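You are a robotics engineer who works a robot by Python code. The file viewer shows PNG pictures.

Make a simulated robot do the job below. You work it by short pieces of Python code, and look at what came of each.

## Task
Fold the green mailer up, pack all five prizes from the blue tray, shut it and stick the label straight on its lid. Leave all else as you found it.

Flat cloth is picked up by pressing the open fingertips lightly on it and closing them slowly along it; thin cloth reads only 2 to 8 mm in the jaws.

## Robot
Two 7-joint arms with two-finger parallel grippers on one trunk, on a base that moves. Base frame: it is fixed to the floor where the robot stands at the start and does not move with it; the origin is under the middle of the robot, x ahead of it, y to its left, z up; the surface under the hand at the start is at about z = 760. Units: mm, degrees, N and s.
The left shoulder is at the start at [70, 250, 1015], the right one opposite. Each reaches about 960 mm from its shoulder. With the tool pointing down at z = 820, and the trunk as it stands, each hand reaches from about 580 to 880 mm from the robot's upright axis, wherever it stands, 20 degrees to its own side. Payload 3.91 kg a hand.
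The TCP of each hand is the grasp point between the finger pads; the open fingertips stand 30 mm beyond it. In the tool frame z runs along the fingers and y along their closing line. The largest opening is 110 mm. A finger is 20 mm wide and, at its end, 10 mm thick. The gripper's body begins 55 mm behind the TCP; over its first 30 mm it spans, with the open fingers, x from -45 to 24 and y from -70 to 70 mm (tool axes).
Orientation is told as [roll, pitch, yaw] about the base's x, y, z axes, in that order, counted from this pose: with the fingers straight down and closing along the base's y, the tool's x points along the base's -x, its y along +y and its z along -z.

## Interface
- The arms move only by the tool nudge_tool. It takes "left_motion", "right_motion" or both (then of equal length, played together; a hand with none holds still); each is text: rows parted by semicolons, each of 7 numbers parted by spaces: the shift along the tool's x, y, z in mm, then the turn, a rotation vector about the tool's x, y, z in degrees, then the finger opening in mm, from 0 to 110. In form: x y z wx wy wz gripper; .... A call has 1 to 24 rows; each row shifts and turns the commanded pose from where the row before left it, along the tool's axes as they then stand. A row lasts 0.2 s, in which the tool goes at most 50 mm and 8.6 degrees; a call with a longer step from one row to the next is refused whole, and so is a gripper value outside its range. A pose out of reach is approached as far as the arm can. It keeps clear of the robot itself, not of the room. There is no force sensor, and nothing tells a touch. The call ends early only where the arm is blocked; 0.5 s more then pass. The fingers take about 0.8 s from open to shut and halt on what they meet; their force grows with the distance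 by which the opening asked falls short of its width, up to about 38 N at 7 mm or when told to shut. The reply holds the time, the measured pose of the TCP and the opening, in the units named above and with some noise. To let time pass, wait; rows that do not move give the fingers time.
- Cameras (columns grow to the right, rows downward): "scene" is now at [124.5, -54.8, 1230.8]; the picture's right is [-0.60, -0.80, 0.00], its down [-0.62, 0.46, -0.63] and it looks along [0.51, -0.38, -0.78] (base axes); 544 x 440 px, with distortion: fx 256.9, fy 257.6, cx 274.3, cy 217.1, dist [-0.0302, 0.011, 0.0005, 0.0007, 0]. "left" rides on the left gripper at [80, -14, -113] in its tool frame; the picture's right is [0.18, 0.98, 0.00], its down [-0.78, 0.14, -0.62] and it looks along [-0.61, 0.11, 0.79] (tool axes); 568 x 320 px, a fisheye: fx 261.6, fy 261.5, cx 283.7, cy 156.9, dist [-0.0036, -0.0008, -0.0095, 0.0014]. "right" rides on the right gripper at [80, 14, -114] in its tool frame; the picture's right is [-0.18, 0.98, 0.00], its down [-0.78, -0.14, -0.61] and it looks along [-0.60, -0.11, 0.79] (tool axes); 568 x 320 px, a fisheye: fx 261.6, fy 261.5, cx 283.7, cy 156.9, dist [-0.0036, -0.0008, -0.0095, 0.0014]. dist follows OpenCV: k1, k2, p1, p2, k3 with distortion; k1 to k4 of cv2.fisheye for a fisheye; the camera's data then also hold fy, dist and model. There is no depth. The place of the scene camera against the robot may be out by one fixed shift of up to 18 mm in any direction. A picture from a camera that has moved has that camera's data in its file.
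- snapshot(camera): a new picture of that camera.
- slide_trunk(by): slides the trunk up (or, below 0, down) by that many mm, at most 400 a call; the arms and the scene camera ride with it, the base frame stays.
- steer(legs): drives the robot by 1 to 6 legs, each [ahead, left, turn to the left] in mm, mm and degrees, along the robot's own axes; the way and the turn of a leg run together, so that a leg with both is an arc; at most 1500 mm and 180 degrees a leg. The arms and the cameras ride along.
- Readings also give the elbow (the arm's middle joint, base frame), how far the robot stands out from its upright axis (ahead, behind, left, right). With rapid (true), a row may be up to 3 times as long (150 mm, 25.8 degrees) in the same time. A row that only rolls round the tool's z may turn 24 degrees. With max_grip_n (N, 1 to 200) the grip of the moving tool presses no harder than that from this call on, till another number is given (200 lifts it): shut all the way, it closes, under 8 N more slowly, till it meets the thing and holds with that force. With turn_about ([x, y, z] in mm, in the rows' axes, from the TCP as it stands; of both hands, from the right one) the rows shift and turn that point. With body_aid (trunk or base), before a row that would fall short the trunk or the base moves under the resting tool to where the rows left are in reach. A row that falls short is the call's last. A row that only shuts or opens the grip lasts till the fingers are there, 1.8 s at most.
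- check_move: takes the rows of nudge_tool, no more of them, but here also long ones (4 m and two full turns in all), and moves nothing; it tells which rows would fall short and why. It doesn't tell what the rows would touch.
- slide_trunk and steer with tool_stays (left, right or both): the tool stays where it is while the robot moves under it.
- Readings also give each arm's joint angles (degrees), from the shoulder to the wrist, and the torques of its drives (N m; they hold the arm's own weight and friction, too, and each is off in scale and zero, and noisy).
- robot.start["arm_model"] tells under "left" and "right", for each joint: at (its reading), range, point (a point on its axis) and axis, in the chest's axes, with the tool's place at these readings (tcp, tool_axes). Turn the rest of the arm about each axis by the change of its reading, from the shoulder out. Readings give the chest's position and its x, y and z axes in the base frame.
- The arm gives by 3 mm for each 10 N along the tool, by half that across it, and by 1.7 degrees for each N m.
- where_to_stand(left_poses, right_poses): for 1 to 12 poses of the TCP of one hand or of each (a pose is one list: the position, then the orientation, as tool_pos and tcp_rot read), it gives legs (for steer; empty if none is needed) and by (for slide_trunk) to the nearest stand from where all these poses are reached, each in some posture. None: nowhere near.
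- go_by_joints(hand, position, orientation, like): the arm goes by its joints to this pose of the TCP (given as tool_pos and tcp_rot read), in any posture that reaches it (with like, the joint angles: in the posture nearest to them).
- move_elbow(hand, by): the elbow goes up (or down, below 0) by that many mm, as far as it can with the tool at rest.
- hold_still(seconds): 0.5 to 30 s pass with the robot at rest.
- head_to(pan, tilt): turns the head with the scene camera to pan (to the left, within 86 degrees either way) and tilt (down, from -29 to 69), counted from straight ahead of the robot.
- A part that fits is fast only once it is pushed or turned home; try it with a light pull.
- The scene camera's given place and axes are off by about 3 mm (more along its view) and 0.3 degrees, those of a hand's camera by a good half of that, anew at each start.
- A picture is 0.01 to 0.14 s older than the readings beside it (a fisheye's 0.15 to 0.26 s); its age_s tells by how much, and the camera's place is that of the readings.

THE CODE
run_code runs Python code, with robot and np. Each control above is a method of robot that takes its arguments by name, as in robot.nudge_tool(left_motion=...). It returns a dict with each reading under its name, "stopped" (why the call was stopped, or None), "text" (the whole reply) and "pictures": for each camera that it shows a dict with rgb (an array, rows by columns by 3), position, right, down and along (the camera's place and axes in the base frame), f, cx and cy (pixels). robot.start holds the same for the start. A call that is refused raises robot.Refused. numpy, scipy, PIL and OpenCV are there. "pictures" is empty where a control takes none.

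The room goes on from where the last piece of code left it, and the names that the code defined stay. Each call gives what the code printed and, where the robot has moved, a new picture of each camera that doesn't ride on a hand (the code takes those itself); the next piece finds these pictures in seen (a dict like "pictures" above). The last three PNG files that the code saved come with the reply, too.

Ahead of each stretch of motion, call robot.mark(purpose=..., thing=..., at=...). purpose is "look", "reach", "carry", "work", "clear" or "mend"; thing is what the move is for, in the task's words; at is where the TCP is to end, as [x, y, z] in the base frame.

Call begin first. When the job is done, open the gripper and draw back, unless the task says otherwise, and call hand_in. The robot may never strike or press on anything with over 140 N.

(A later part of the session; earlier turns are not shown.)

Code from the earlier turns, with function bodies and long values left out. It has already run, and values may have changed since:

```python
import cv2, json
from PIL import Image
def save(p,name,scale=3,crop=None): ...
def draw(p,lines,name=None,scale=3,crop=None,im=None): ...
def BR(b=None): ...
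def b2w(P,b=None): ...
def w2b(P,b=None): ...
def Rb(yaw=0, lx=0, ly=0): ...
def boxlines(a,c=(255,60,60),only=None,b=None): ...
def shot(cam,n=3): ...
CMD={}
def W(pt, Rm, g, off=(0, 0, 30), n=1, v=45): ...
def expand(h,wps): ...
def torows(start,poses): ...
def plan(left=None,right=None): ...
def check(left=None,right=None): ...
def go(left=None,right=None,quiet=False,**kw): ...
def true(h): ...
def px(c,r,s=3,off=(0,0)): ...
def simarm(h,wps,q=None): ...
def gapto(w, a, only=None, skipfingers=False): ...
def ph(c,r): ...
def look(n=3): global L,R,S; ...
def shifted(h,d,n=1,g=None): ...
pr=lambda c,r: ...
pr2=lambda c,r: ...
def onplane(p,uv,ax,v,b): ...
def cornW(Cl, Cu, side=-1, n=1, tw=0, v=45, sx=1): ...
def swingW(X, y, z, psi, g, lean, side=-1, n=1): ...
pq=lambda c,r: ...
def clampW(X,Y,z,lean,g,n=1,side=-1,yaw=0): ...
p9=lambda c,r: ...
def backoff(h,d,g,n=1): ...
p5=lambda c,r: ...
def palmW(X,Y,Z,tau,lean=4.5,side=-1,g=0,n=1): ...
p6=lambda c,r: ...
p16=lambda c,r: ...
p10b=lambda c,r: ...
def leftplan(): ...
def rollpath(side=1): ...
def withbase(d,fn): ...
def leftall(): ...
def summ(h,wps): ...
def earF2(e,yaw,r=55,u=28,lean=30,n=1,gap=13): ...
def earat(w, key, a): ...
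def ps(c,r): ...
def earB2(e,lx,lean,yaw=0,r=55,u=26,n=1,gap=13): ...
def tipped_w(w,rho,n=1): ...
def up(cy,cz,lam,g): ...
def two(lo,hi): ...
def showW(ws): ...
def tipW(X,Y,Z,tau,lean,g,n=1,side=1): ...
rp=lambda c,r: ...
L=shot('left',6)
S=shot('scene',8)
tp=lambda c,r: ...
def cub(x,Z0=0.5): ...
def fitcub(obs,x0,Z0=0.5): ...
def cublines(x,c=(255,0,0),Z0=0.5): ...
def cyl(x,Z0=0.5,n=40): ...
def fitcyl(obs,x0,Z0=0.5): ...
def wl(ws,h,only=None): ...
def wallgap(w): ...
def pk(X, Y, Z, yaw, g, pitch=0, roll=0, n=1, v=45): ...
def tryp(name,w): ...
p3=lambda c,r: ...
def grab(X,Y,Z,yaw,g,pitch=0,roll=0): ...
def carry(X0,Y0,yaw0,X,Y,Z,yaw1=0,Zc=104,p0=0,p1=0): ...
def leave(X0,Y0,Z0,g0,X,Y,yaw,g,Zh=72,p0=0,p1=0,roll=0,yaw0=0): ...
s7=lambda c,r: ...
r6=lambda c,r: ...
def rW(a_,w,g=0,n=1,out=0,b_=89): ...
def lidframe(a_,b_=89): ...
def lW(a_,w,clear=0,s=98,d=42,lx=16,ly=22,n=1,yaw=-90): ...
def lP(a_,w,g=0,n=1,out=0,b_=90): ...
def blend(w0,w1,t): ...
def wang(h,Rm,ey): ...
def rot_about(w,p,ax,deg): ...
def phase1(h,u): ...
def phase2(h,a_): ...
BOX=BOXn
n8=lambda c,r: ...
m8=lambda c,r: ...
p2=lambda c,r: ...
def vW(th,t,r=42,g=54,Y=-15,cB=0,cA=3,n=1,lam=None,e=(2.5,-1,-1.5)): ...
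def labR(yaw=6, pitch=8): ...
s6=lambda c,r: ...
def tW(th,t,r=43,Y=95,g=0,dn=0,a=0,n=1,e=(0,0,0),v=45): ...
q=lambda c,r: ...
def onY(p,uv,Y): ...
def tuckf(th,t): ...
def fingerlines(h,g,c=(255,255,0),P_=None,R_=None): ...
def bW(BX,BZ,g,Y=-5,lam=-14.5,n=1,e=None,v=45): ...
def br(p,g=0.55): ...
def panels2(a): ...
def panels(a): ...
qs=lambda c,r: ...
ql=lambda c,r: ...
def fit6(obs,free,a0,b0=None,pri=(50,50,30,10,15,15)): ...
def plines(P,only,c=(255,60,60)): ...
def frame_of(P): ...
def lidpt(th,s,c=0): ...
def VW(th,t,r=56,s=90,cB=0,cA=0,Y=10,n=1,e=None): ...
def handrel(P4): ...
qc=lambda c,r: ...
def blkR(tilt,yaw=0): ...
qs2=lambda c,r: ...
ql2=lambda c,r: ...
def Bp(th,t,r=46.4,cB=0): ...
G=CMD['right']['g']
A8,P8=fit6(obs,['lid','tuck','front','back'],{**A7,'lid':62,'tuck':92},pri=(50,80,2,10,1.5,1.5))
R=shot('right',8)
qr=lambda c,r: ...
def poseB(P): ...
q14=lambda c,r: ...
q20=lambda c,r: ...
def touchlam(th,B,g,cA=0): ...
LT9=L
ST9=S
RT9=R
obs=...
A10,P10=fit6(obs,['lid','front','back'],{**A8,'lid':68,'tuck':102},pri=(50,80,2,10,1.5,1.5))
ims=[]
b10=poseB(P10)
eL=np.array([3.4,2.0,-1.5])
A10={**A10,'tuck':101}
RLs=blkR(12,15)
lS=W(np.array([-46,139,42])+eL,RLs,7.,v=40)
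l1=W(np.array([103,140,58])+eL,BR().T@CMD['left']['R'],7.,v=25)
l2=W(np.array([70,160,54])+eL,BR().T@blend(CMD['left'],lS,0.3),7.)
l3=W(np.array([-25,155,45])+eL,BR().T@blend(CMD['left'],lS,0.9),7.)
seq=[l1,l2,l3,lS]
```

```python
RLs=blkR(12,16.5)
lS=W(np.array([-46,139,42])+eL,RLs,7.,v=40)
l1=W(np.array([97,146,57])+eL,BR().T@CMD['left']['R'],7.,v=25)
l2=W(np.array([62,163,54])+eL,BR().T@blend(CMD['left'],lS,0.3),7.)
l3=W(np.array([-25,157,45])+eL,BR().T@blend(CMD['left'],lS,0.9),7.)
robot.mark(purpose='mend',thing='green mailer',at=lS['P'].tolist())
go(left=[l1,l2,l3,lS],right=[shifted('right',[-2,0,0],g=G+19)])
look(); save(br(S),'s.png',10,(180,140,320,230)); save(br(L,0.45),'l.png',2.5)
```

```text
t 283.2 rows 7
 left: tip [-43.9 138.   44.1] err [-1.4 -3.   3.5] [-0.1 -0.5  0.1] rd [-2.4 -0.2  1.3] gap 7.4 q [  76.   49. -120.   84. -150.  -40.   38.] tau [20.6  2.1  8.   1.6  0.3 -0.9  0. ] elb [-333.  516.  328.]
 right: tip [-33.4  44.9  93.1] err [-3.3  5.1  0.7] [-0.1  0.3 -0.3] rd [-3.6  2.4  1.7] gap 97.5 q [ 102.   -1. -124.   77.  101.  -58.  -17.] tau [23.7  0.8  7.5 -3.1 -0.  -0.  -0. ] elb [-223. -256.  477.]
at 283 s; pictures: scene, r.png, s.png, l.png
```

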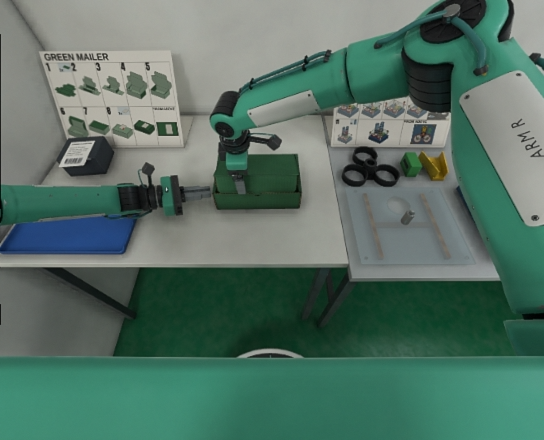

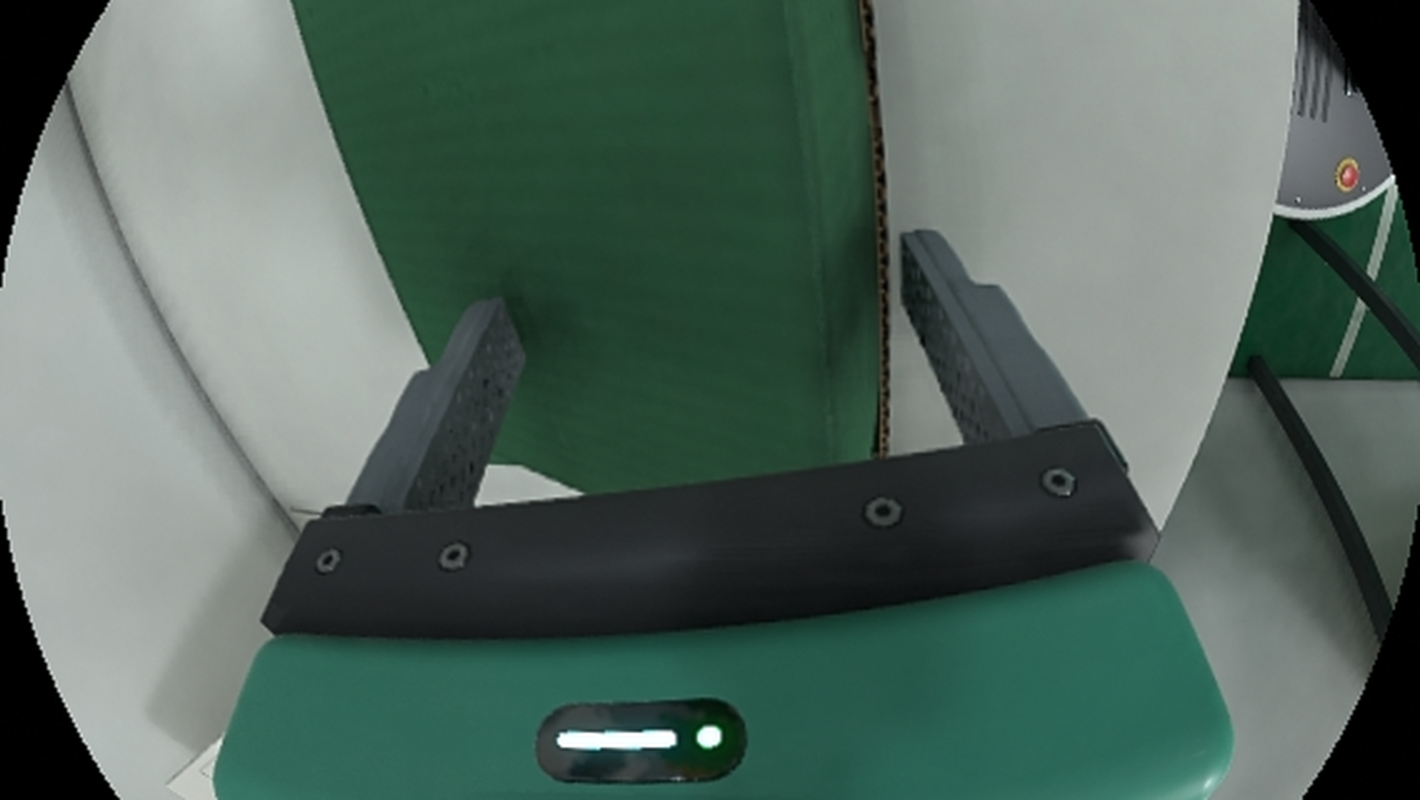

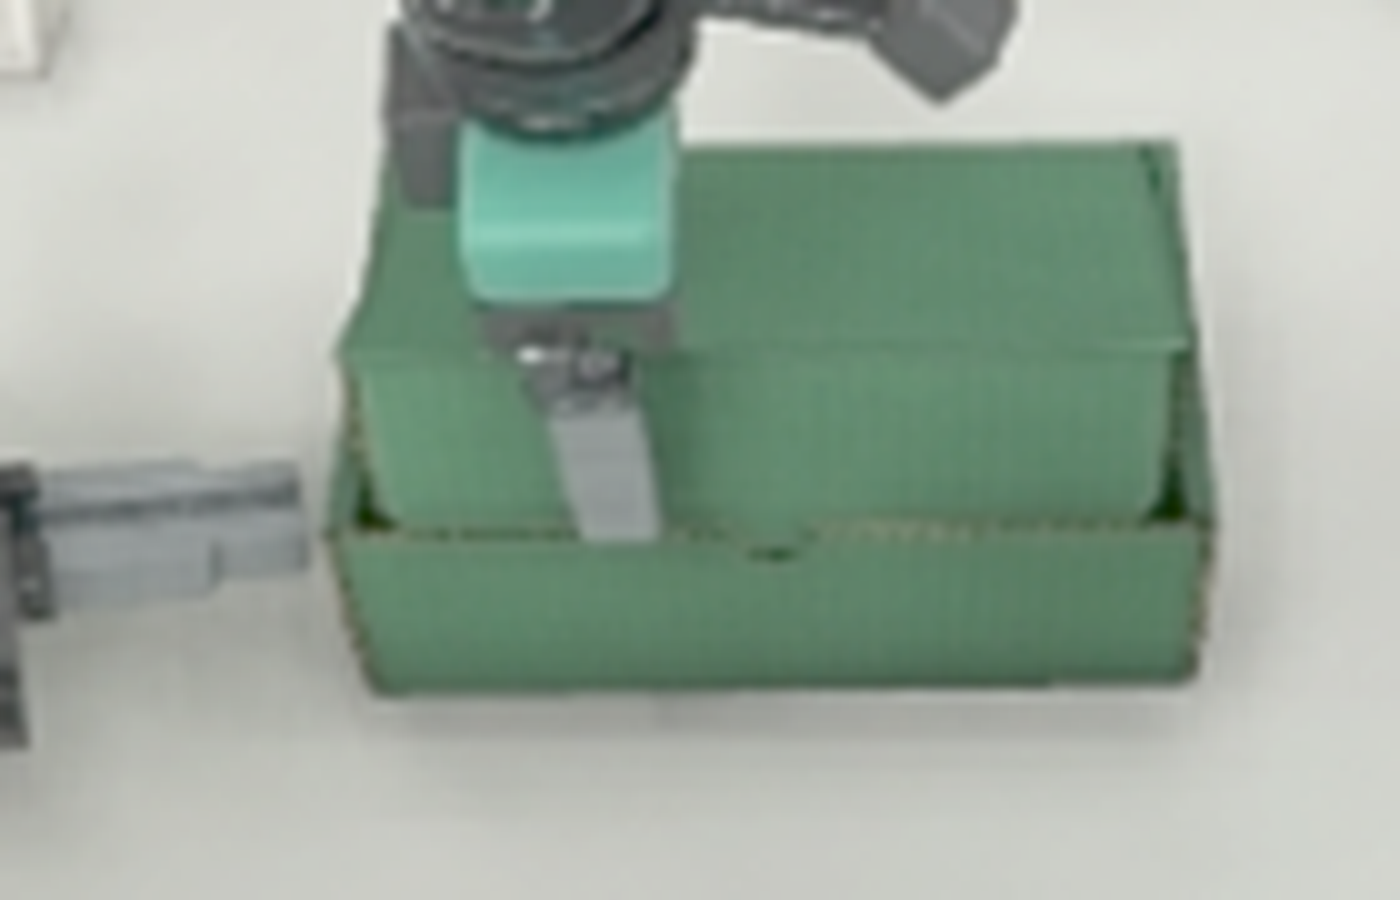

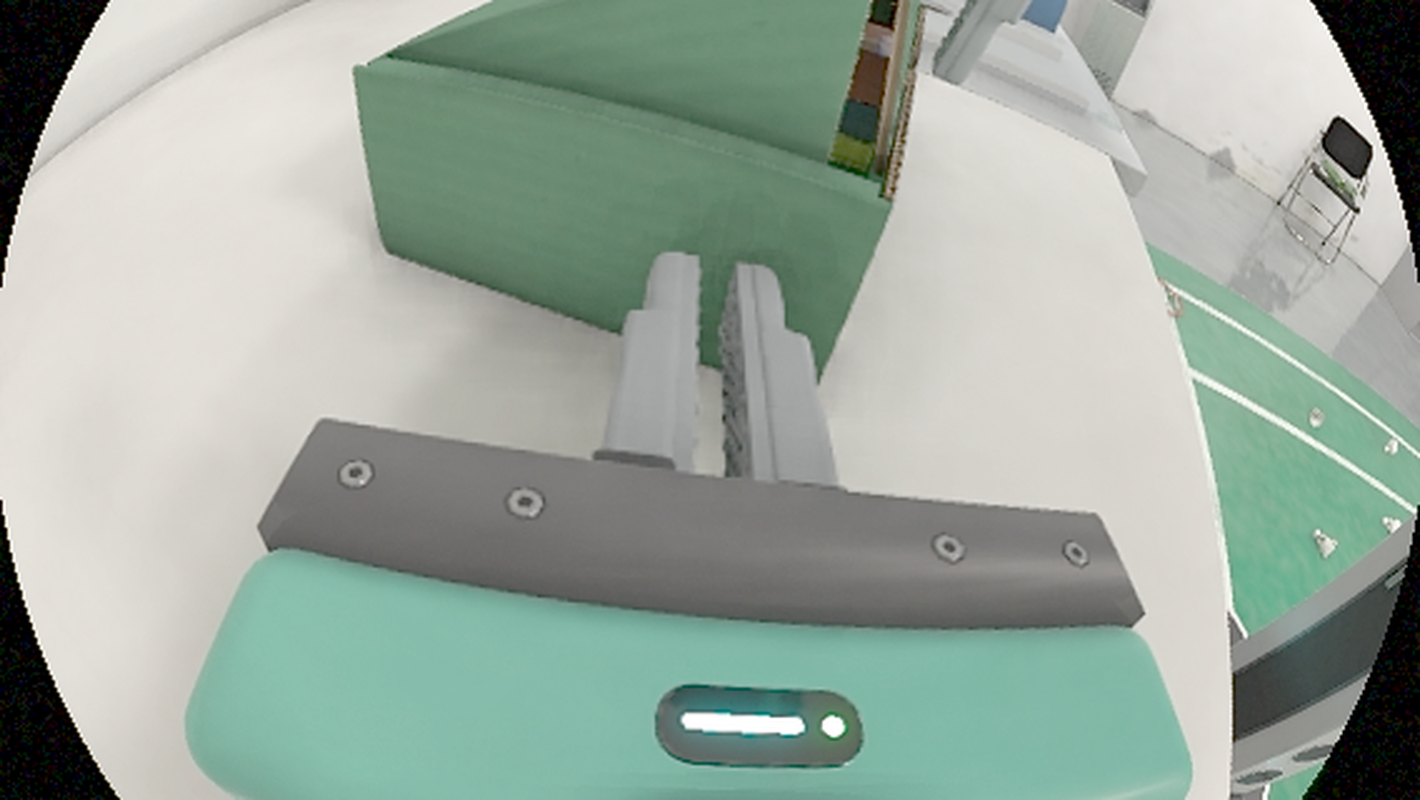

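```python
LT11=L; ST11=S; RT11=R
for nm,uv,Z in[('bottom back',(386,250),-1),('bottom',(600,328),-1),('top back',(355,67),73.5),('top front',(891,205),73.5)]: print(nm,onplane(L,ph(*uv),2,Z,BOX).round(1))
eR=np.array([3.6,-5.0,-1.8])
RRs=Rb(90,-12,-14)
rS=W(np.array([-48,-143,38])+eR,RRs,32,v=35)
r1=W(np.array([-35,10,110])+eR,Rb(90,-11,-2),G+19)
r2=W(np.array([-38,-125,112])+eR,Rb(90,-11,-10),G+19)
r3=W(np.array([-44,-152,88])+eR,Rb(90,-12,-14),60)
seqR=[r1,r2,r3,rS]
for (o,p) in zip(simarm('right',seqR),expand('right',seqR)): print(o,gapto(p,A10,['lid','wR','oR','back','tuck','sR','front']))
piv=b2w([80,0,-1.5]); ax=BR()[:,1]
def tip(w,deg): 
    o=rot_about(w,piv,ax,deg); o['g']=w['g']; return o
lG=W(np.array([-46,125,42])+eL,RLs,7.); rG=W(np.array([-48,-131,38])+eR,RRs,32)
degs=[6,12,18,24,30,36,42]
showW([tip(lG,36),tip(rG,36)])
for h,w,pre in(('left',lG,[]),('right',rG,seqR)):
    sm=simarm(h,pre+[w]+[tip(w,d) for d in degs]); print(h,sm[-2],sm[-1],max(o[2] for o in sm))
check(right=seqR+[rG]+[tip(rG,d) for d in degs]); check(left=[lG]+[tip(lG,d) for d in degs])
```

```text
bottom back [ 81.6 120.5  -1. ]
bottom [ -8.5 121.3  -1. ]
top back [ 80.7 122.8  73.5]
top front [-78.9 120.1  73.5]
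(0, array([ 103.,    6., -120.,   82.,   97.,  -58.,  -18.]), np.float64(0.0), array([-222., -303.,  482.]), 97) {'front': 26, 'lid': 15, 'tuck': 4}
(1, array([ 102.,   12., -119.,   86.,   95.,  -57.,  -18.]), np.float64(0.0), array([-227., -345.,  477.]), 97) {'front': 26, 'lid': 15, 'tuck': 5}
(2, array([ 102.,   18., -118.,   90.,   93.,  -56.,  -20.]), np.float64(0.0), array([-236., -384.,  472.]), 97) {'front': 26, 'lid': 16, 'tuck': 6, 'wR': 43}
(3, array([ 101.,   24., -118.,   92.,   93.,  -55.,  -23.]), np.float64(0.0), array([-249., -421.,  468.]), 97) {'front': 27, 'lid': 16, 'tuck': 6, 'wR': 18, 'oR': 32, 'sR': 28}
(4, array([ 101.,   29., -117.,   94.,   93.,  -53.,  -26.]), np.float64(0.0), array([-264., -455.,  463.]), 97) {'front': 30, 'lid': 20, 'tuck': 14, 'wR': 19, 'oR': 28, 'sR': 29}
(5, array([  98.,   34., -118.,   97.,   90.,  -48.,  -28.]), np.float64(0.0), array([-281., -488.,  443.]), 76) {'front': 27, 'lid': 38, 'tuck': 39, 'wR': 35, 'oR': 23, 'sR': 23}
(6, array([  95.,   34., -118.,   96.,   88.,  -47.,  -27.]), np.float64(0.0), array([-276., -483.,  427.]), 52) {'front': 22, 'lid': 40, 'tuck': 39, 'wR': 32, 'oR': 17, 'sR': 21}
(7, array([  93.,   33., -118.,   95.,   85.,  -45.,  -25.]), np.float64(0.0), array([-272., -477.,  411.]), 29) {'front': 20, 'lid': 24, 'tuck': 28, 'wR': 27, 'oR': 14, 'sR': 22}
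 tip [  5.5 127.  104.5] z [ 0.1  -0.94 -0.33] x [ 0.62 -0.2   0.76] g 7.0 n 1
 tip [   1.5 -136.   102.1] z [-0.39  0.24 -0.89] x [-0.14 -0.97 -0.2 ] g 32.0 n 1
left (6, array([  95.,   38., -137.,   75., -153.,  -50.,   89.]), np.float64(0.1), array([-273.,  459.,  414.]), 80) (7, array([  95.,   36., -138.,   71., -154.,  -54.,   98.]), np.float64(0.1), array([-265.,  446.,  417.]), 84) 0.1
right (14, array([  89.,   15., -109.,   50.,  126.,  -88.,  -55.]), np.float64(0.0), array([-225., -364.,  391.]), 89) (15, array([  88.,    9., -112.,   36.,  132.,  -97.,  -61.]), np.float64(0.0), array([-217., -319.,  383.]), 95) 0.0
16 rows: every row is in reach
8 rows: every row is in reach
at 283 s; pictures: scene
```

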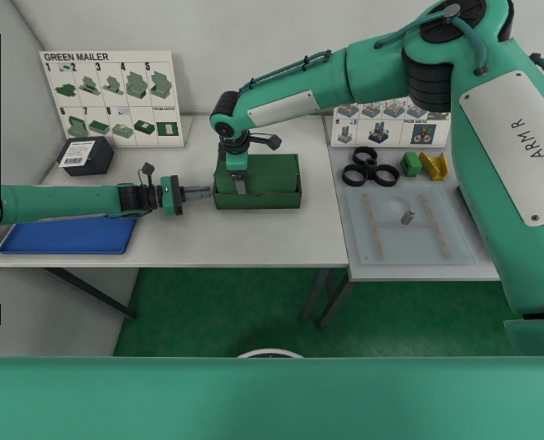

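```python
rS=W(np.array([-48,-146,38])+eR,RRs,32,v=35)
r1=W(np.array([-39,10,112])+eR,Rb(90,-11,-2),G+19)
r2=W(np.array([-41,-130,114])+eR,Rb(90,-11,-10),G+19)
r3=W(np.array([-45,-157,90])+eR,Rb(90,-12,-14),60)
robot.mark(purpose='mend',thing='green mailer',at=rS['P'].tolist())
go(right=[r1,r2,r3,rS])
look(); save(br(S),'s.png',4,(110,90,400,290)); save(br(R,0.6),'r.png',2.5); save(br(L,0.45),'l.png',2.5)
```

```text
t 285.9 rows 8
 left: tip [-44.1 137.1  43.5] err [-1.6 -3.9  2.8] [-0.1 -0.5  0.1] rd [-2.1 -0.4  1.6] gap 7.4 q [  76.   49. -120.   84. -150.  -41.   38.] tau [18.6  2.5  9.2  1.9  0.4 -0.8  0.1] elb [-335.  511.  329.]
 right: tip [ -46.2 -144.8   38.1] err [-1.8  6.1  1.8] [ 0.3 -0.  -0. ] rd [-2.6  3.9  1.6] gap 32.1 q [  98.   30. -125.   96.   88.  -40.  -23.] tau [22.2 -0.9  8.6 -0.3  0.1  0.3 -0. ] elb [-268. -466.  438.]
at 286 s; pictures: scene, s.png, r.png, l.png
```

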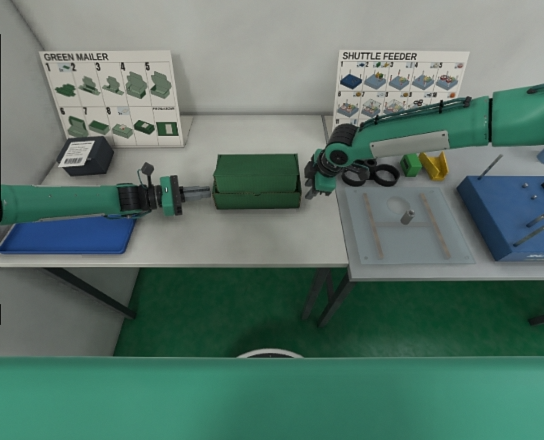

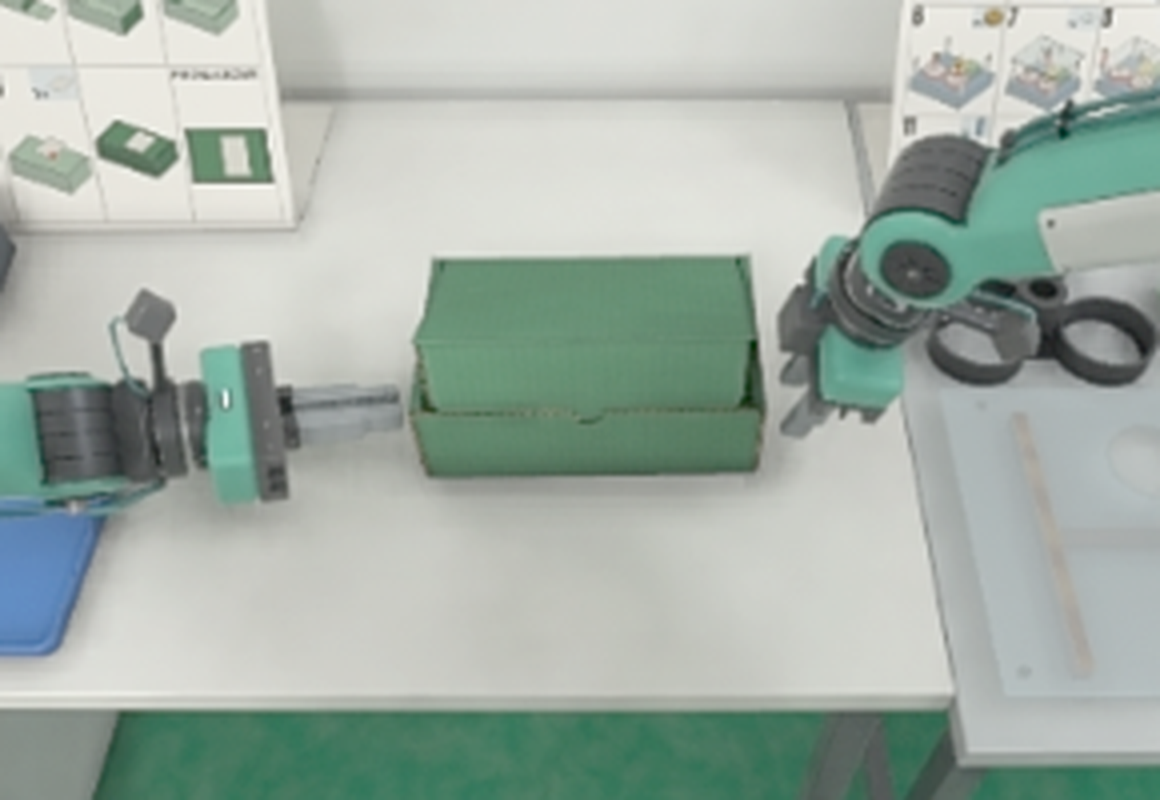

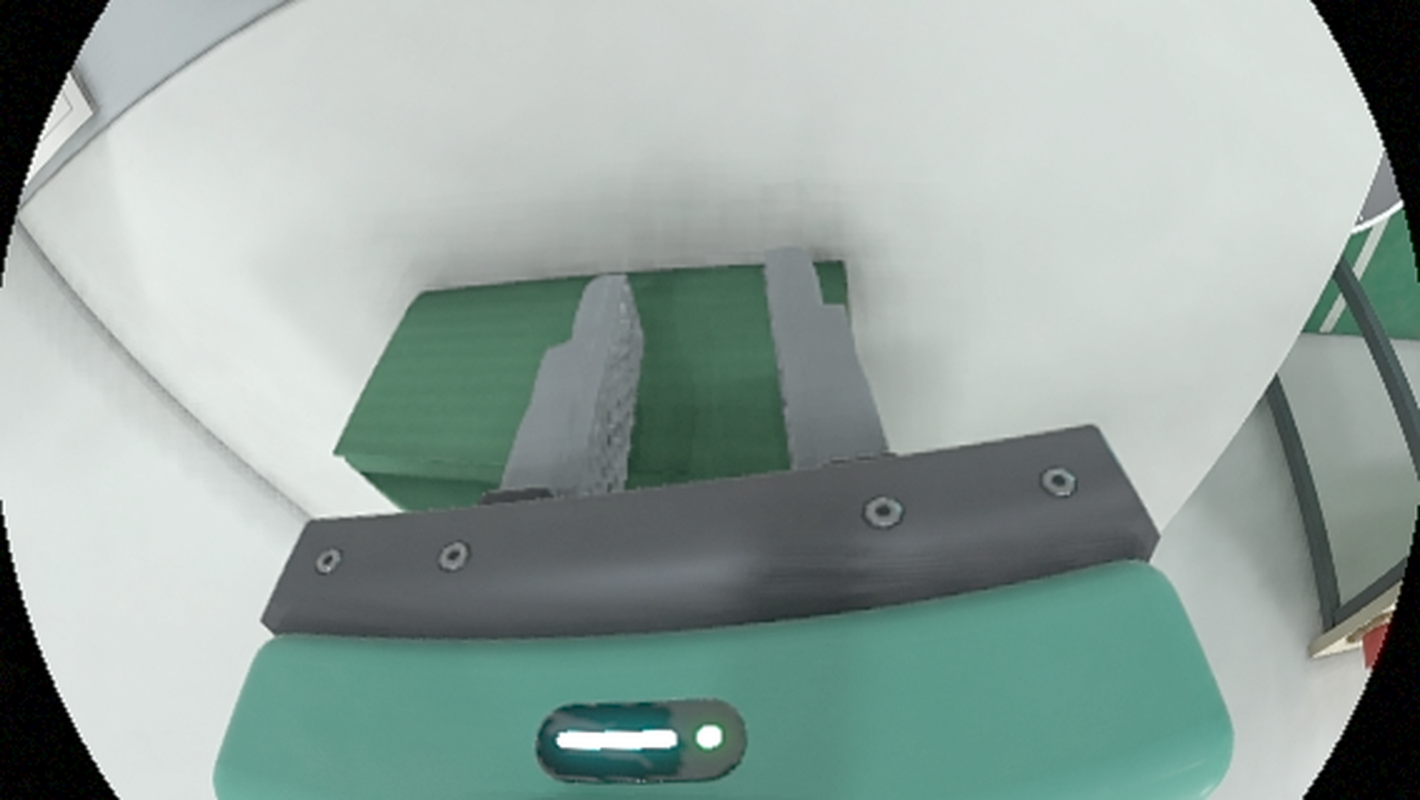

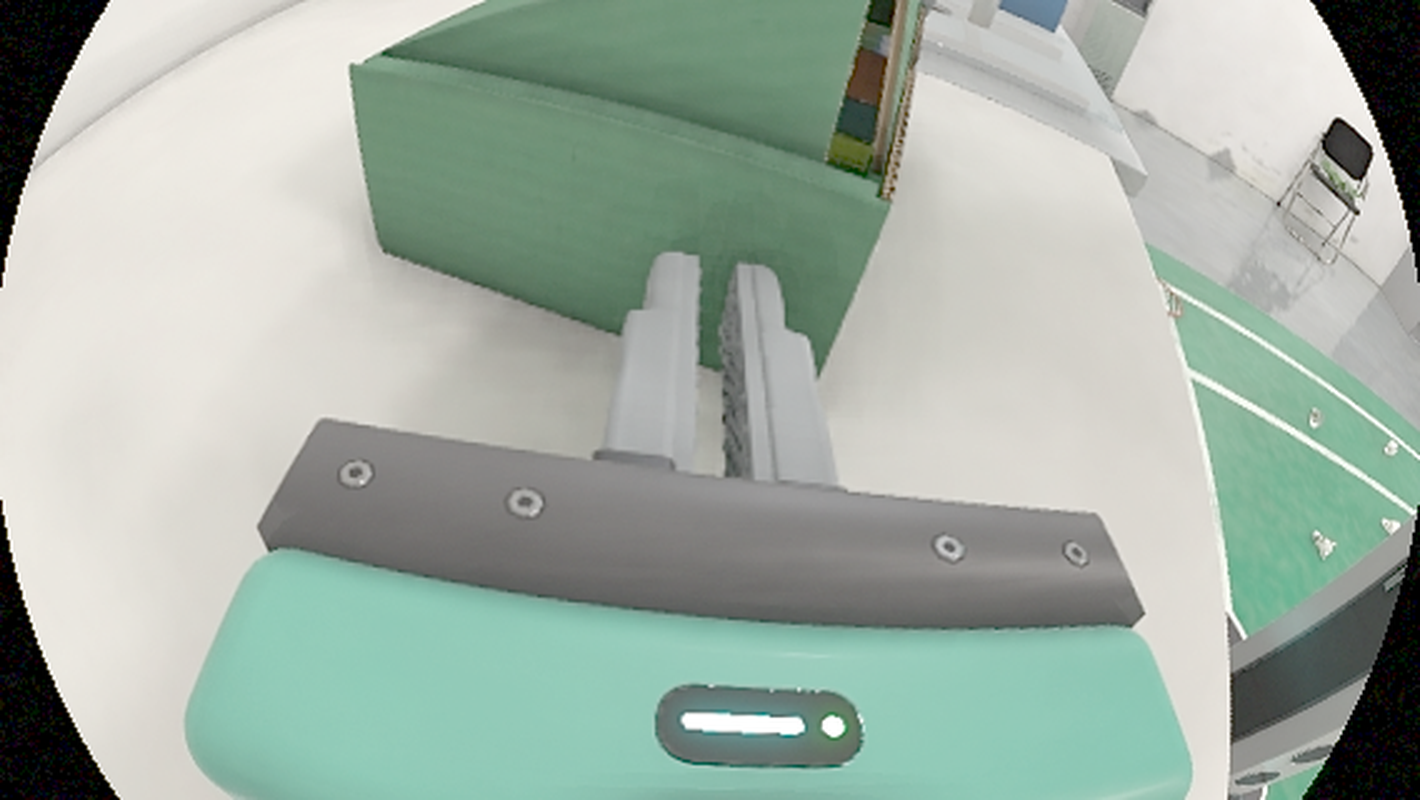

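```python
LT12=L; ST12=S; RT12=R
for nm,uv,Z in[('R bottom back',(419,293),-1.5),('R bottom mid',(700,268),-1.5),('R bottom front',(845,261),-1.5),('R top back',(334,454),73.5),('R top',(660,472),73.5)]: print(nm,onplane(R,ph(*uv),2,Z,BOX).round(1))
for nm,uv,Z in[('L bottom back',(383,250),-1.5),('L bottom',(600,328),-1.5),('L bottom2',(712,367),-1.5),('L top back',(351,66),73.5),('L top front',(890,204),73.5)]: print(nm,onplane(L,ph(*uv),2,Z,BOX).round(1))
for nm,uv,Z in[('S bl',(428,477),-1.5),('S br',(757,472),-1.5),('S tl',(410,413),73),('S tr',(767,408),73)]: print(nm,onplane(S,px(*uv,4,(110,90)),2,Z,BOX).round(1))
P_,R_=true('left'); print('left',[w2b(P_+R_@[x,s*13.5,30]).round(1) for s in(1,-1) for x in(-9,9)])
P_,R_=true('right'); print('right',[w2b(P_+R_@[-9.5,y,30]).round(1) for y in(-26,-16,16,26)])
```

```text
R bottom back [  85.  -117.2   -1.5]
R bottom mid [ -32.  -117.1   -1.5]
R bottom front [ -78.6 -117.1   -1.5]
R top back [  86.9 -116.2   73.5]
R top [ -34.6 -116.7   73.5]
L bottom back [ 82.4 120.3  -1.5]
L bottom [ -8.7 120.6  -1.5]
L bottom2 [-47.1 119.9  -1.5]
L top back [ 81.3 122.8  73.5]
L top front [-78.7 120.2  73.5]
S bl [-78.2 123.1  -1.5]
S br [ -78.5 -124.5   -1.5]
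S tl [-78.7 122.5  73. ]
S tr [ -79.  -124.9   73. ]
left [array([-57.4, 135. ,  34.5]), array([-56.5, 131.4,  52.2]), array([-31.6, 142.7,  34.8]), array([-30.7, 139.2,  52.4])]
right [array([ -20.8, -136.9,   45.7]), array([ -30.5, -136.4,   43.7]), array([ -61.8, -134.7,   37.2]), array([ -71.6, -134.2,   35.2])]
at 286 s; pictures: none, as the robot has not moved
```

```python
Sx=shot('scene',10)
P_,R_=true('left'); ln=fingerlines('left',7.3,P_=P_,R_=R_); P2_,R2_=true('right'); ln+=fingerlines('right',32,P_=P2_,R_=R2_)
draw(br(Sx),ln+boxlines(A10,only=['oL','oR']),'a.png',12,(190,170,325,215))
save(br(Sx),'b.png',12,(190,170,325,215))
obs=[(R,'oR',1,ph(419,293)),(R,'oR',0,ph(845,261)),(R,'oR',2,ph(334,454)),(R,'oR',(2,3),ph(660,472)),(R,'oR',(0,1),ph(700,268))]
_,PR=fit6(obs,[],A10,pri=(20,20,20,2,0.3,0.3)); print(w2b(PR['oR']).round(1))
obs=[(L,'oL',1,ph(383,250)),(L,'oL',2,ph(351,66)),(L,'oL',3,ph(890,204)),(L,'oL',(0,1),ph(600,328)),(L,'oL',(0,3),ph(822,370))]
_,PL=fit6(obs,[],A10,pri=(20,20,20,2,0.3,0.3)); print(w2b(PL['oL']).round(1))
```

```text
{'dx': 0.2, 'dy': 2.3, 'dz': 2.8, 'yaw': 0.3, 'pitch': 0.0, 'roll': -0.1} res [-0.3  0.7  0.3  0.1 -0.1 -0.4  0.4  0.2]
[[ -79.2 -121.1    3. ]
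 [  80.8 -120.3    2.9]
 [  80.9 -121.1   75.9]
 [ -79.1 -121.9   76. ]]
{'dx': 1.9, 'dy': -1.3, 'dz': 0.6, 'yaw': 0.4, 'pitch': 0.2, 'roll': 0.1} res [-0.5 -0.1 -0.1  0.1  0.1  0.8 -1.   0.1]
[[-79.  121.1   1. ]
 [ 81.  122.2   0.5]
 [ 81.2 123.   73.5]
 [-78.8 121.9  74. ]]
at 286 s; pictures: a.png, b.png
```

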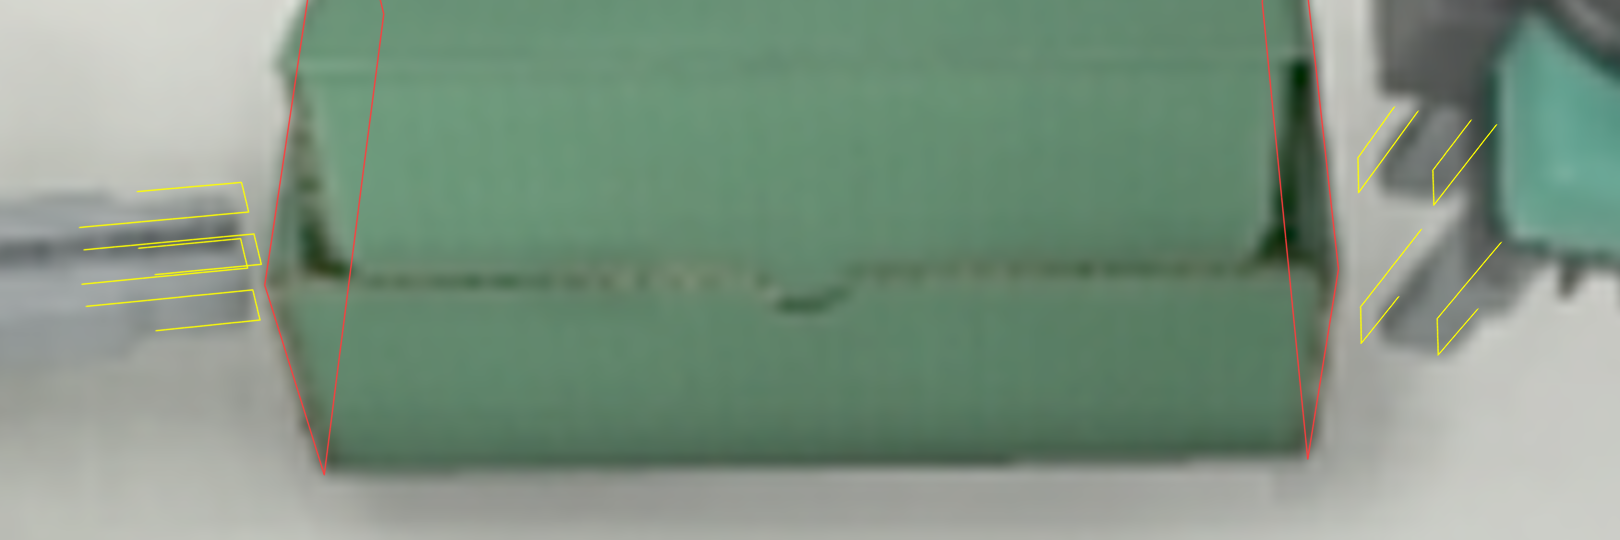

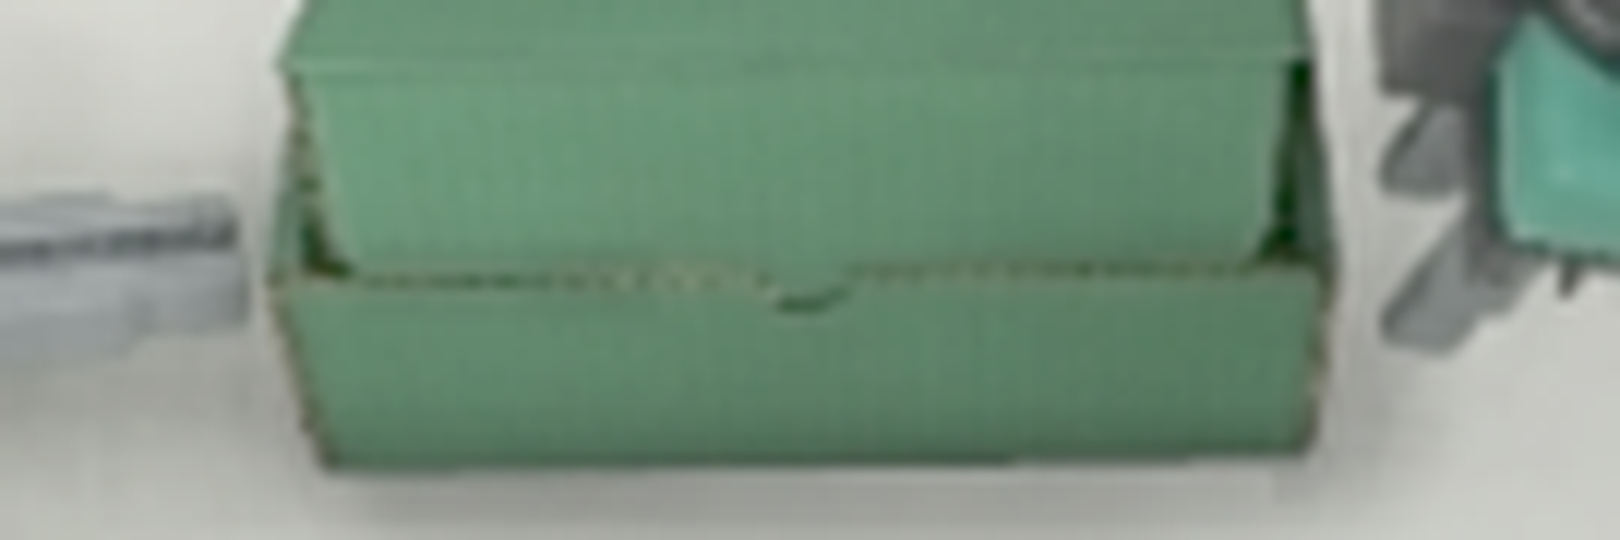

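```python
lG=shifted('left',[0,-14.3,0],n=2)
c=CMD['right']; tp=c['P']+c['R']@[0,0,30]
rG=rot_about(c,tp,np.array([0,0,1.]),3.0); rG['g']=c['g']; rG['P']=rG['P']+BR()@[0,18.9,0]; rG['n']=2
print([w2b(rG['P']+rG['R']@[-9.5,y,30]).round(1) for y in(-26,26)])
piv=b2w([80.5,0,-1.0]); ax=BR()[:,1]
robot.mark(purpose='mend',thing='prizes in the green mailer',at=tip(rG,12)['P'].tolist())
go(left=[lG,dict(lG,n=1)]+[tip(lG,d) for d in(4,8,12)],right=[rG,dict(rG,n=1)]+[tip(rG,d) for d in(4,8,12)])
look(); save(br(S),'s.png',4,(110,90,400,290)); save(br(R,0.6),'r.png',2.5); save(br(L,0.45),'l.png',2.5)
```

```text
[array([ -19.4, -122.9,   43.7]), array([ -70.3, -122.9,   33.3])]
t 287.6 rows 6
 left: tip [-33.6 127.5  66.2] err [-2.5  0.8  1. ] [ 0.1 -0.6  0.3] rd [-3.7  3.3 -0.8] gap 7.2 q [  84.   47. -127.   85. -151.  -40.   54.] tau [21.8 -4.2 11.1  3.9  0.6 -1.3  0.1] elb [-314.  502.  365.]
 right: tip [ -36.5 -130.1   60.4] err [-2.5  2.1 -0.9] [-0.2  0.2  0. ] rd [-2.7  0.3 -1.7] gap 32.1 q [  95.   27. -118.   84.  108.  -54.  -42.] tau [24.9 -4.2 11.7  1.   1.2  1.4  0. ] elb [-256. -446.  426.]
at 288 s; pictures: scene, s.png, r.png, l.png
```

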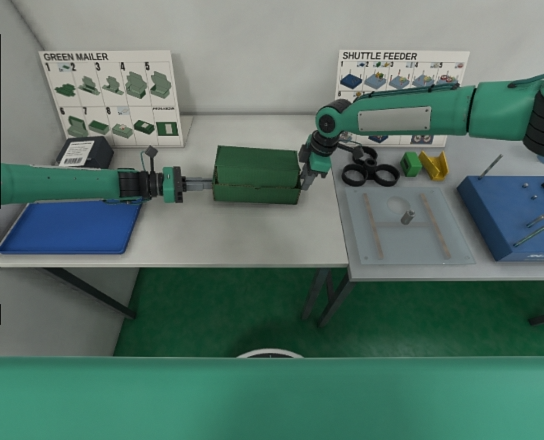

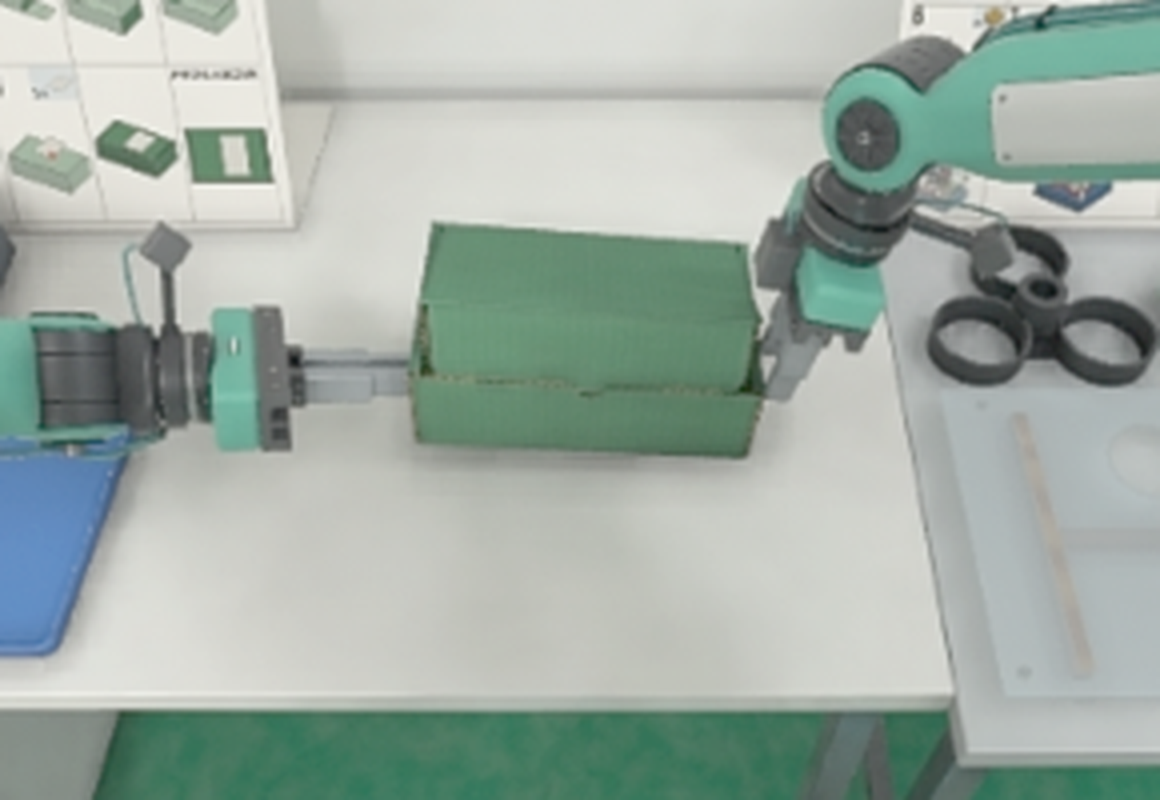

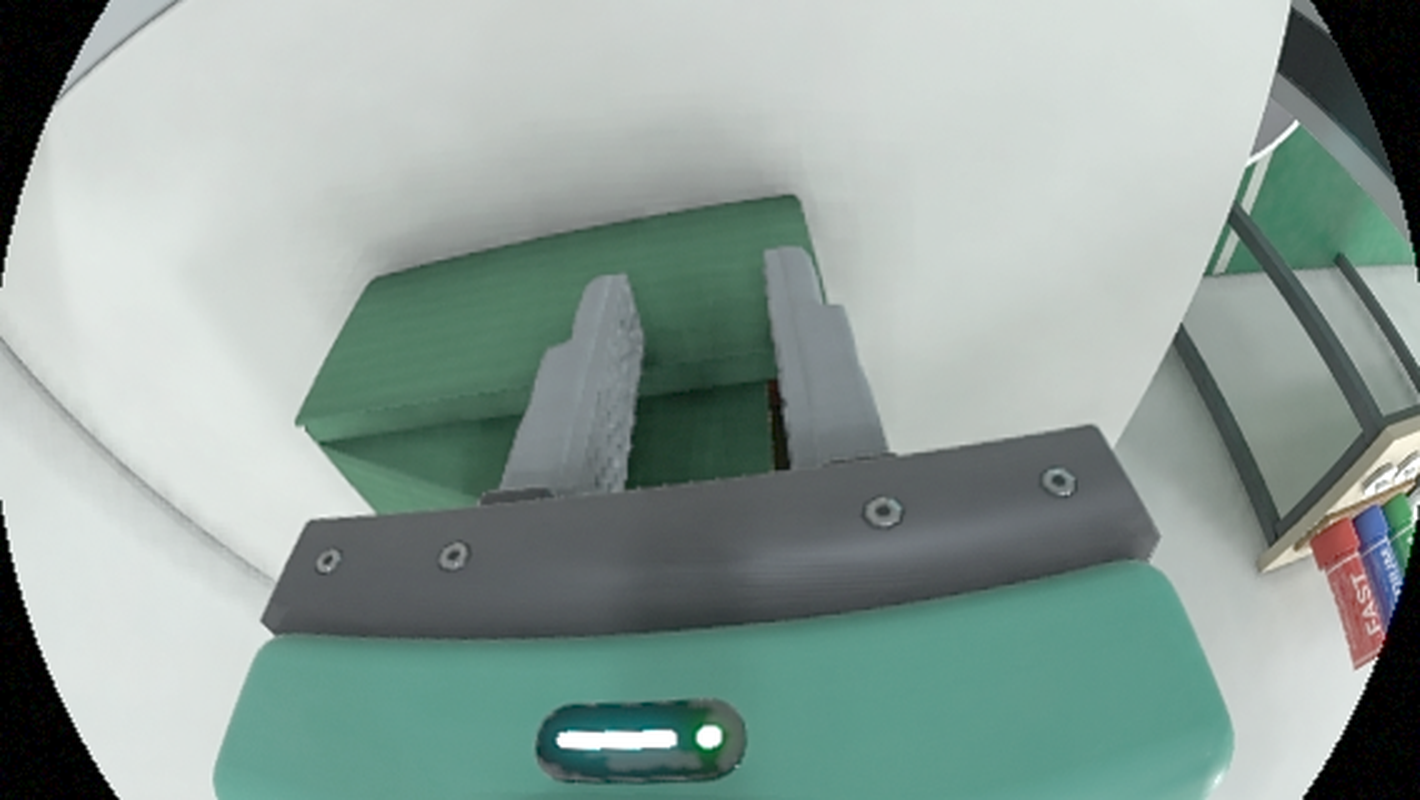

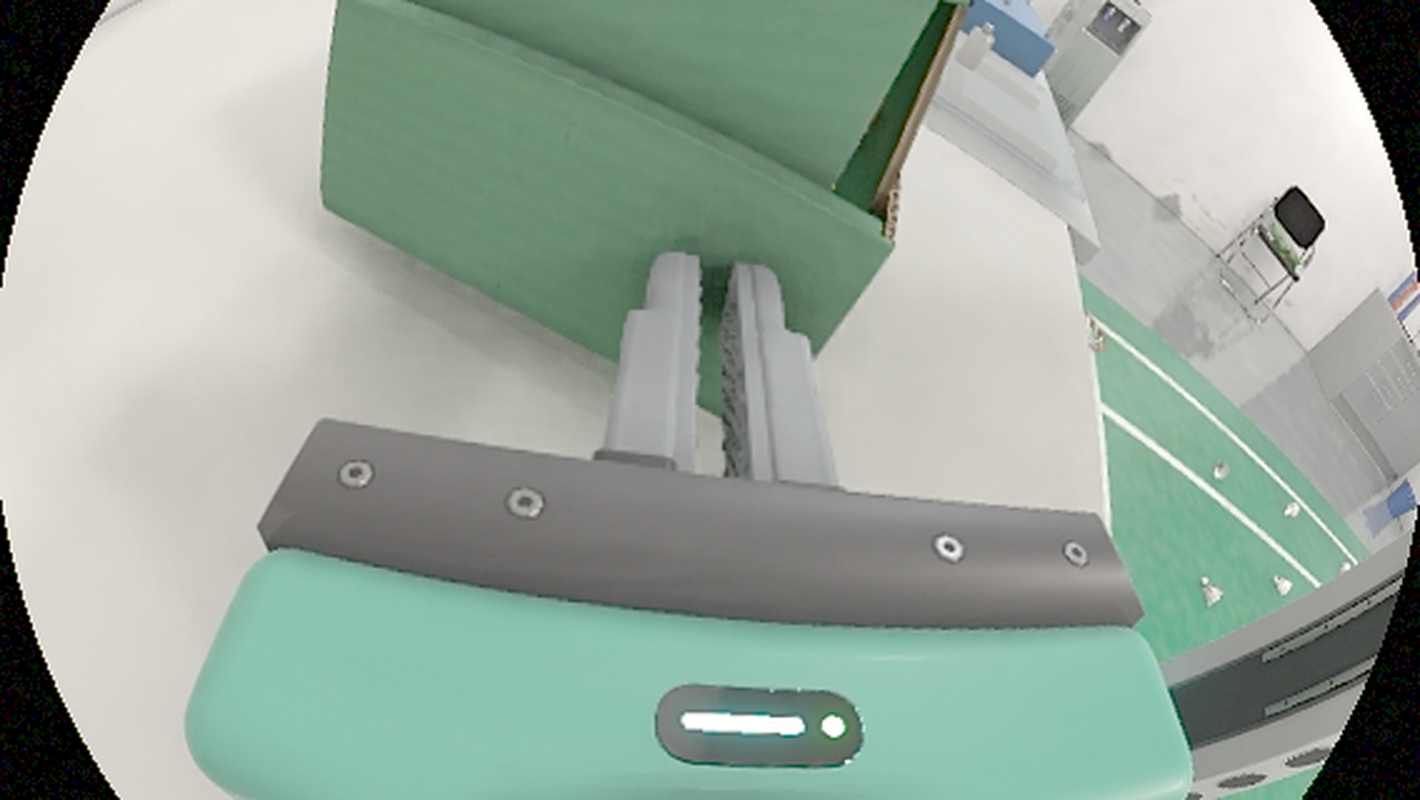

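```python
LT13=L; ST13=S; RT13=R
q4=lambda c,r: px(c,r,4,(110,90))
obs=[(S,'base',3,q4(418,443)),(S,'base',0,q4(747,458)),(S,'oL',2,q4(432,223)),(S,'oR',2,q4(746,244)),(S,'oL',3,q4(411,373)),(S,'oR',3,q4(762,396)),(S,'lid',2,q4(420,302)),(S,'lid',1,q4(759,319)),
     (R,'oR',1,ph(372,280)),(R,'oR',0,ph(798,195)),(R,'oR',2,ph(296,424)),(R,'oR',(2,3),ph(700,361)),
     (L,'oL',1,ph(324,206)),(L,'oL',3,ph(894,245)),(L,'oL',(0,1),ph(600,348)),(L,'oL',(0,3),ph(817,358)),(L,'oL',(2,3),ph(600,102)),(L,'oL',(1,2),ph(334,20))]
A13,P13=fit6(obs,['lid'],A10,pri=(50,50,50,15,25,25))
for n in['base','oL','oR','lid']: print(n,w2b(P13[n]).round(1).tolist())
def inbox(P,p):
    o=P['base'].mean(0); ex=P['base'][1]-P['base'][0]; ex/=np.linalg.norm(ex); ey=P['base'][3]-P['base'][0]; ey/=np.linalg.norm(ey); return ((p-o)@np.stack([ex,ey,np.cross(ex,ey)],1)).round(1)
P_,R_=true('left'); print('left',[inbox(P13,P_+R_@[x,s*13.5,30]) for s in(1,-1) for x in(-9,9)])
P_,R_=true('right'); print('right',[inbox(P13,P_+R_@[-9.5,y,30]) for y in(-26,-16,16,26)])
print('right body',[inbox(P13,P_+R_@[x,y,z]) for x,y,z in[(-24,62,-55),(-24,-62,-55),(-45,22,-75),(-45,-22,-75),(-10,26,0),(-10,26,-40)]])
```

```text
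{'lid': 67.4, 'dx': 12.3, 'dy': 7.0, 'dz': 14.7, 'yaw': -0.1, 'pitch': 1.3, 'roll': 5.3} res [-1.1 -0.7 -0.6 -0.8 -0.9 -0.7  0.  -0.9 -2.2 -0.2  0.3 -1.5 -1.4 -0.2  0.1  0.3 -1.  -1.5  0.6 -0.4 -2.3 -1.4 -0.3 -0.   0.2  0.6  1.6  1.4 -0.4  1.6  0.7]
base [[-67.1, -115.4, 5.2], [90.9, -115.6, 1.7], [91.7, 129.3, 24.2], [-66.2, 129.6, 27.7]]
oL [[-67.2, 129.6, 27.7], [92.7, 129.3, 24.2], [94.3, 123.5, 96.9], [-65.6, 123.8, 100.5]]
oR [[-68.1, -115.4, 5.2], [91.9, -115.6, 1.7], [93.5, -123.2, 74.3], [-66.5, -123.0, 77.8]]
lid [[90.0, -111.4, 75.9], [-55.2, -116.2, 134.1], [-54.4, 106.8, 154.6], [90.8, 111.7, 96.4]]
left [array([-62. , 121.9,  33.2]), array([-57.8, 119.9,  50.6]), array([-36.6, 129.3,  27.9]), array([-32.4, 127.3,  45.3])]
right [array([ -23.7, -123. ,   58.8]), array([ -33.7, -123.1,   58.7]), array([ -65.7, -123.2,   58.3]), array([ -75.7, -123.2,   58.1])]
right body [array([-112.8, -122.1,  143.9]), array([  11.2, -121.6,  145.5]), array([ -73.2, -104.3,  167.4]), array([ -29.2, -104.1,  167.9]), array([ -76.1, -127.3,   87.9]), array([ -76.5, -133.5,  127.4])]
at 288 s; pictures: none, as the robot has not moved
```

```python
tp=rG['P']+rG['R']@[-9.5,0,30]
rG2=rot_about(rG,tp,ax,11); rG2['g']=rG['g']; rG2['P']=rG2['P']+BR()@[-3.6,2.8,17.5]
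lG2=dict(lG,P=lG['P']+BR()@[0,-5.2,0],n=1)
rsq=shifted('right',[0,2.8,0]); lsq=shifted('left',[0,-5.2,0])
seqR=[rsq,dict(tip(rG2,12),n=3)]+[tip(rG2,d) for d in(17,22,27,32,36,40)]
for o in simarm('right',seqR): print(o)
E,n=plan(None,seqR); print(robot.check_move(right_motion=torows(CMD['right'],E['right']))['text'])
showW([dict(CMD['right'],n=0)]+seqR)
```

```text
(0, array([  95.,   27., -117.,   84.,  108.,  -55.,  -42.]), np.float64(0.0), array([-253., -442.,  424.]), 59)
(1, array([  94.,   26., -116.,   81.,  112.,  -59.,  -45.]), np.float64(0.0), array([-250., -437.,  421.]), 63)
(2, array([  94.,   25., -115.,   78.,  116.,  -63.,  -47.]), np.float64(0.0), array([-247., -431.,  419.]), 67)
(3, array([  93.,   24., -114.,   75.,  119.,  -68.,  -49.]), np.float64(0.0), array([-244., -424.,  416.]), 72)
(4, array([  92.,   22., -112.,   68.,  123.,  -74.,  -52.]), np.float64(0.0), array([-238., -408.,  411.]), 79)
(5, array([  91.,   19., -112.,   60.,  127.,  -81.,  -55.]), np.float64(0.0), array([-231., -388.,  405.]), 86)
(6, array([  90.,   15., -112.,   51.,  131.,  -88.,  -58.]), np.float64(0.0), array([-224., -362.,  398.]), 92)
(7, array([  90.,   10., -114.,   40.,  136.,  -96.,  -62.]), np.float64(0.0), array([-217., -327.,  390.]), 98)
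(8, array([  88.,    4., -117.,   27.,  139., -104.,  -66.]), np.float64(0.1), array([-214., -288.,  376.]), 102)
(9, array([  83.,   -6., -122.,    5.,  143., -115.,  -73.]), np.float64(5.9), array([-220., -221.,  343.]), 105)
right hand would fall short: row 10 (row 10: the arm is stretched; short by 4.0 mm and 2.0 degrees; the last pose is in reach with the trunk moved by -50.0 mm; with body_aid the robot looks for a place from which the rows are in reach)
 tip [ -33.9 -132.1   61.4] z [-0.01  0.25 -0.97] x [-0.   -0.97 -0.25] g 32.0 n 0
 tip [ -33.9 -129.3   61.4] z [-0.01  0.25 -0.97] x [-0.   -0.97 -0.25] g 32.0 n 1
 tip [ -34.3 -129.3   79.3] z [-0.19  0.25 -0.95] x [-0.05 -0.97 -0.24] g 32.0 n 3
 tip [ -26.8 -129.3   89. ] z [-0.27  0.25 -0.93] x [-0.07 -0.97 -0.24] g 32.0 n 1
 tip [ -18.6 -129.3   98. ] z [-0.35  0.25 -0.9 ] x [-0.09 -0.97 -0.23] g 32.0 n 1
 tip [  -9.6 -129.3  106.2] z [-0.43  0.25 -0.87] x [-0.11 -0.97 -0.22] g 32.0 n 1
 tip [   0.1 -129.3  113.7] z [-0.5   0.25 -0.83] x [-0.13 -0.97 -0.21] g 32.0 n 1
 tip [   8.3 -129.3  119. ] z [-0.56  0.25 -0.79] x [-0.14 -0.97 -0.2 ] g 32.0 n 1
 tip [  16.8 -129.3  123.8] z [-0.61  0.25 -0.75] x [-0.16 -0.97 -0.19] g 32.0 n 1
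at 288 s; pictures: scene
```

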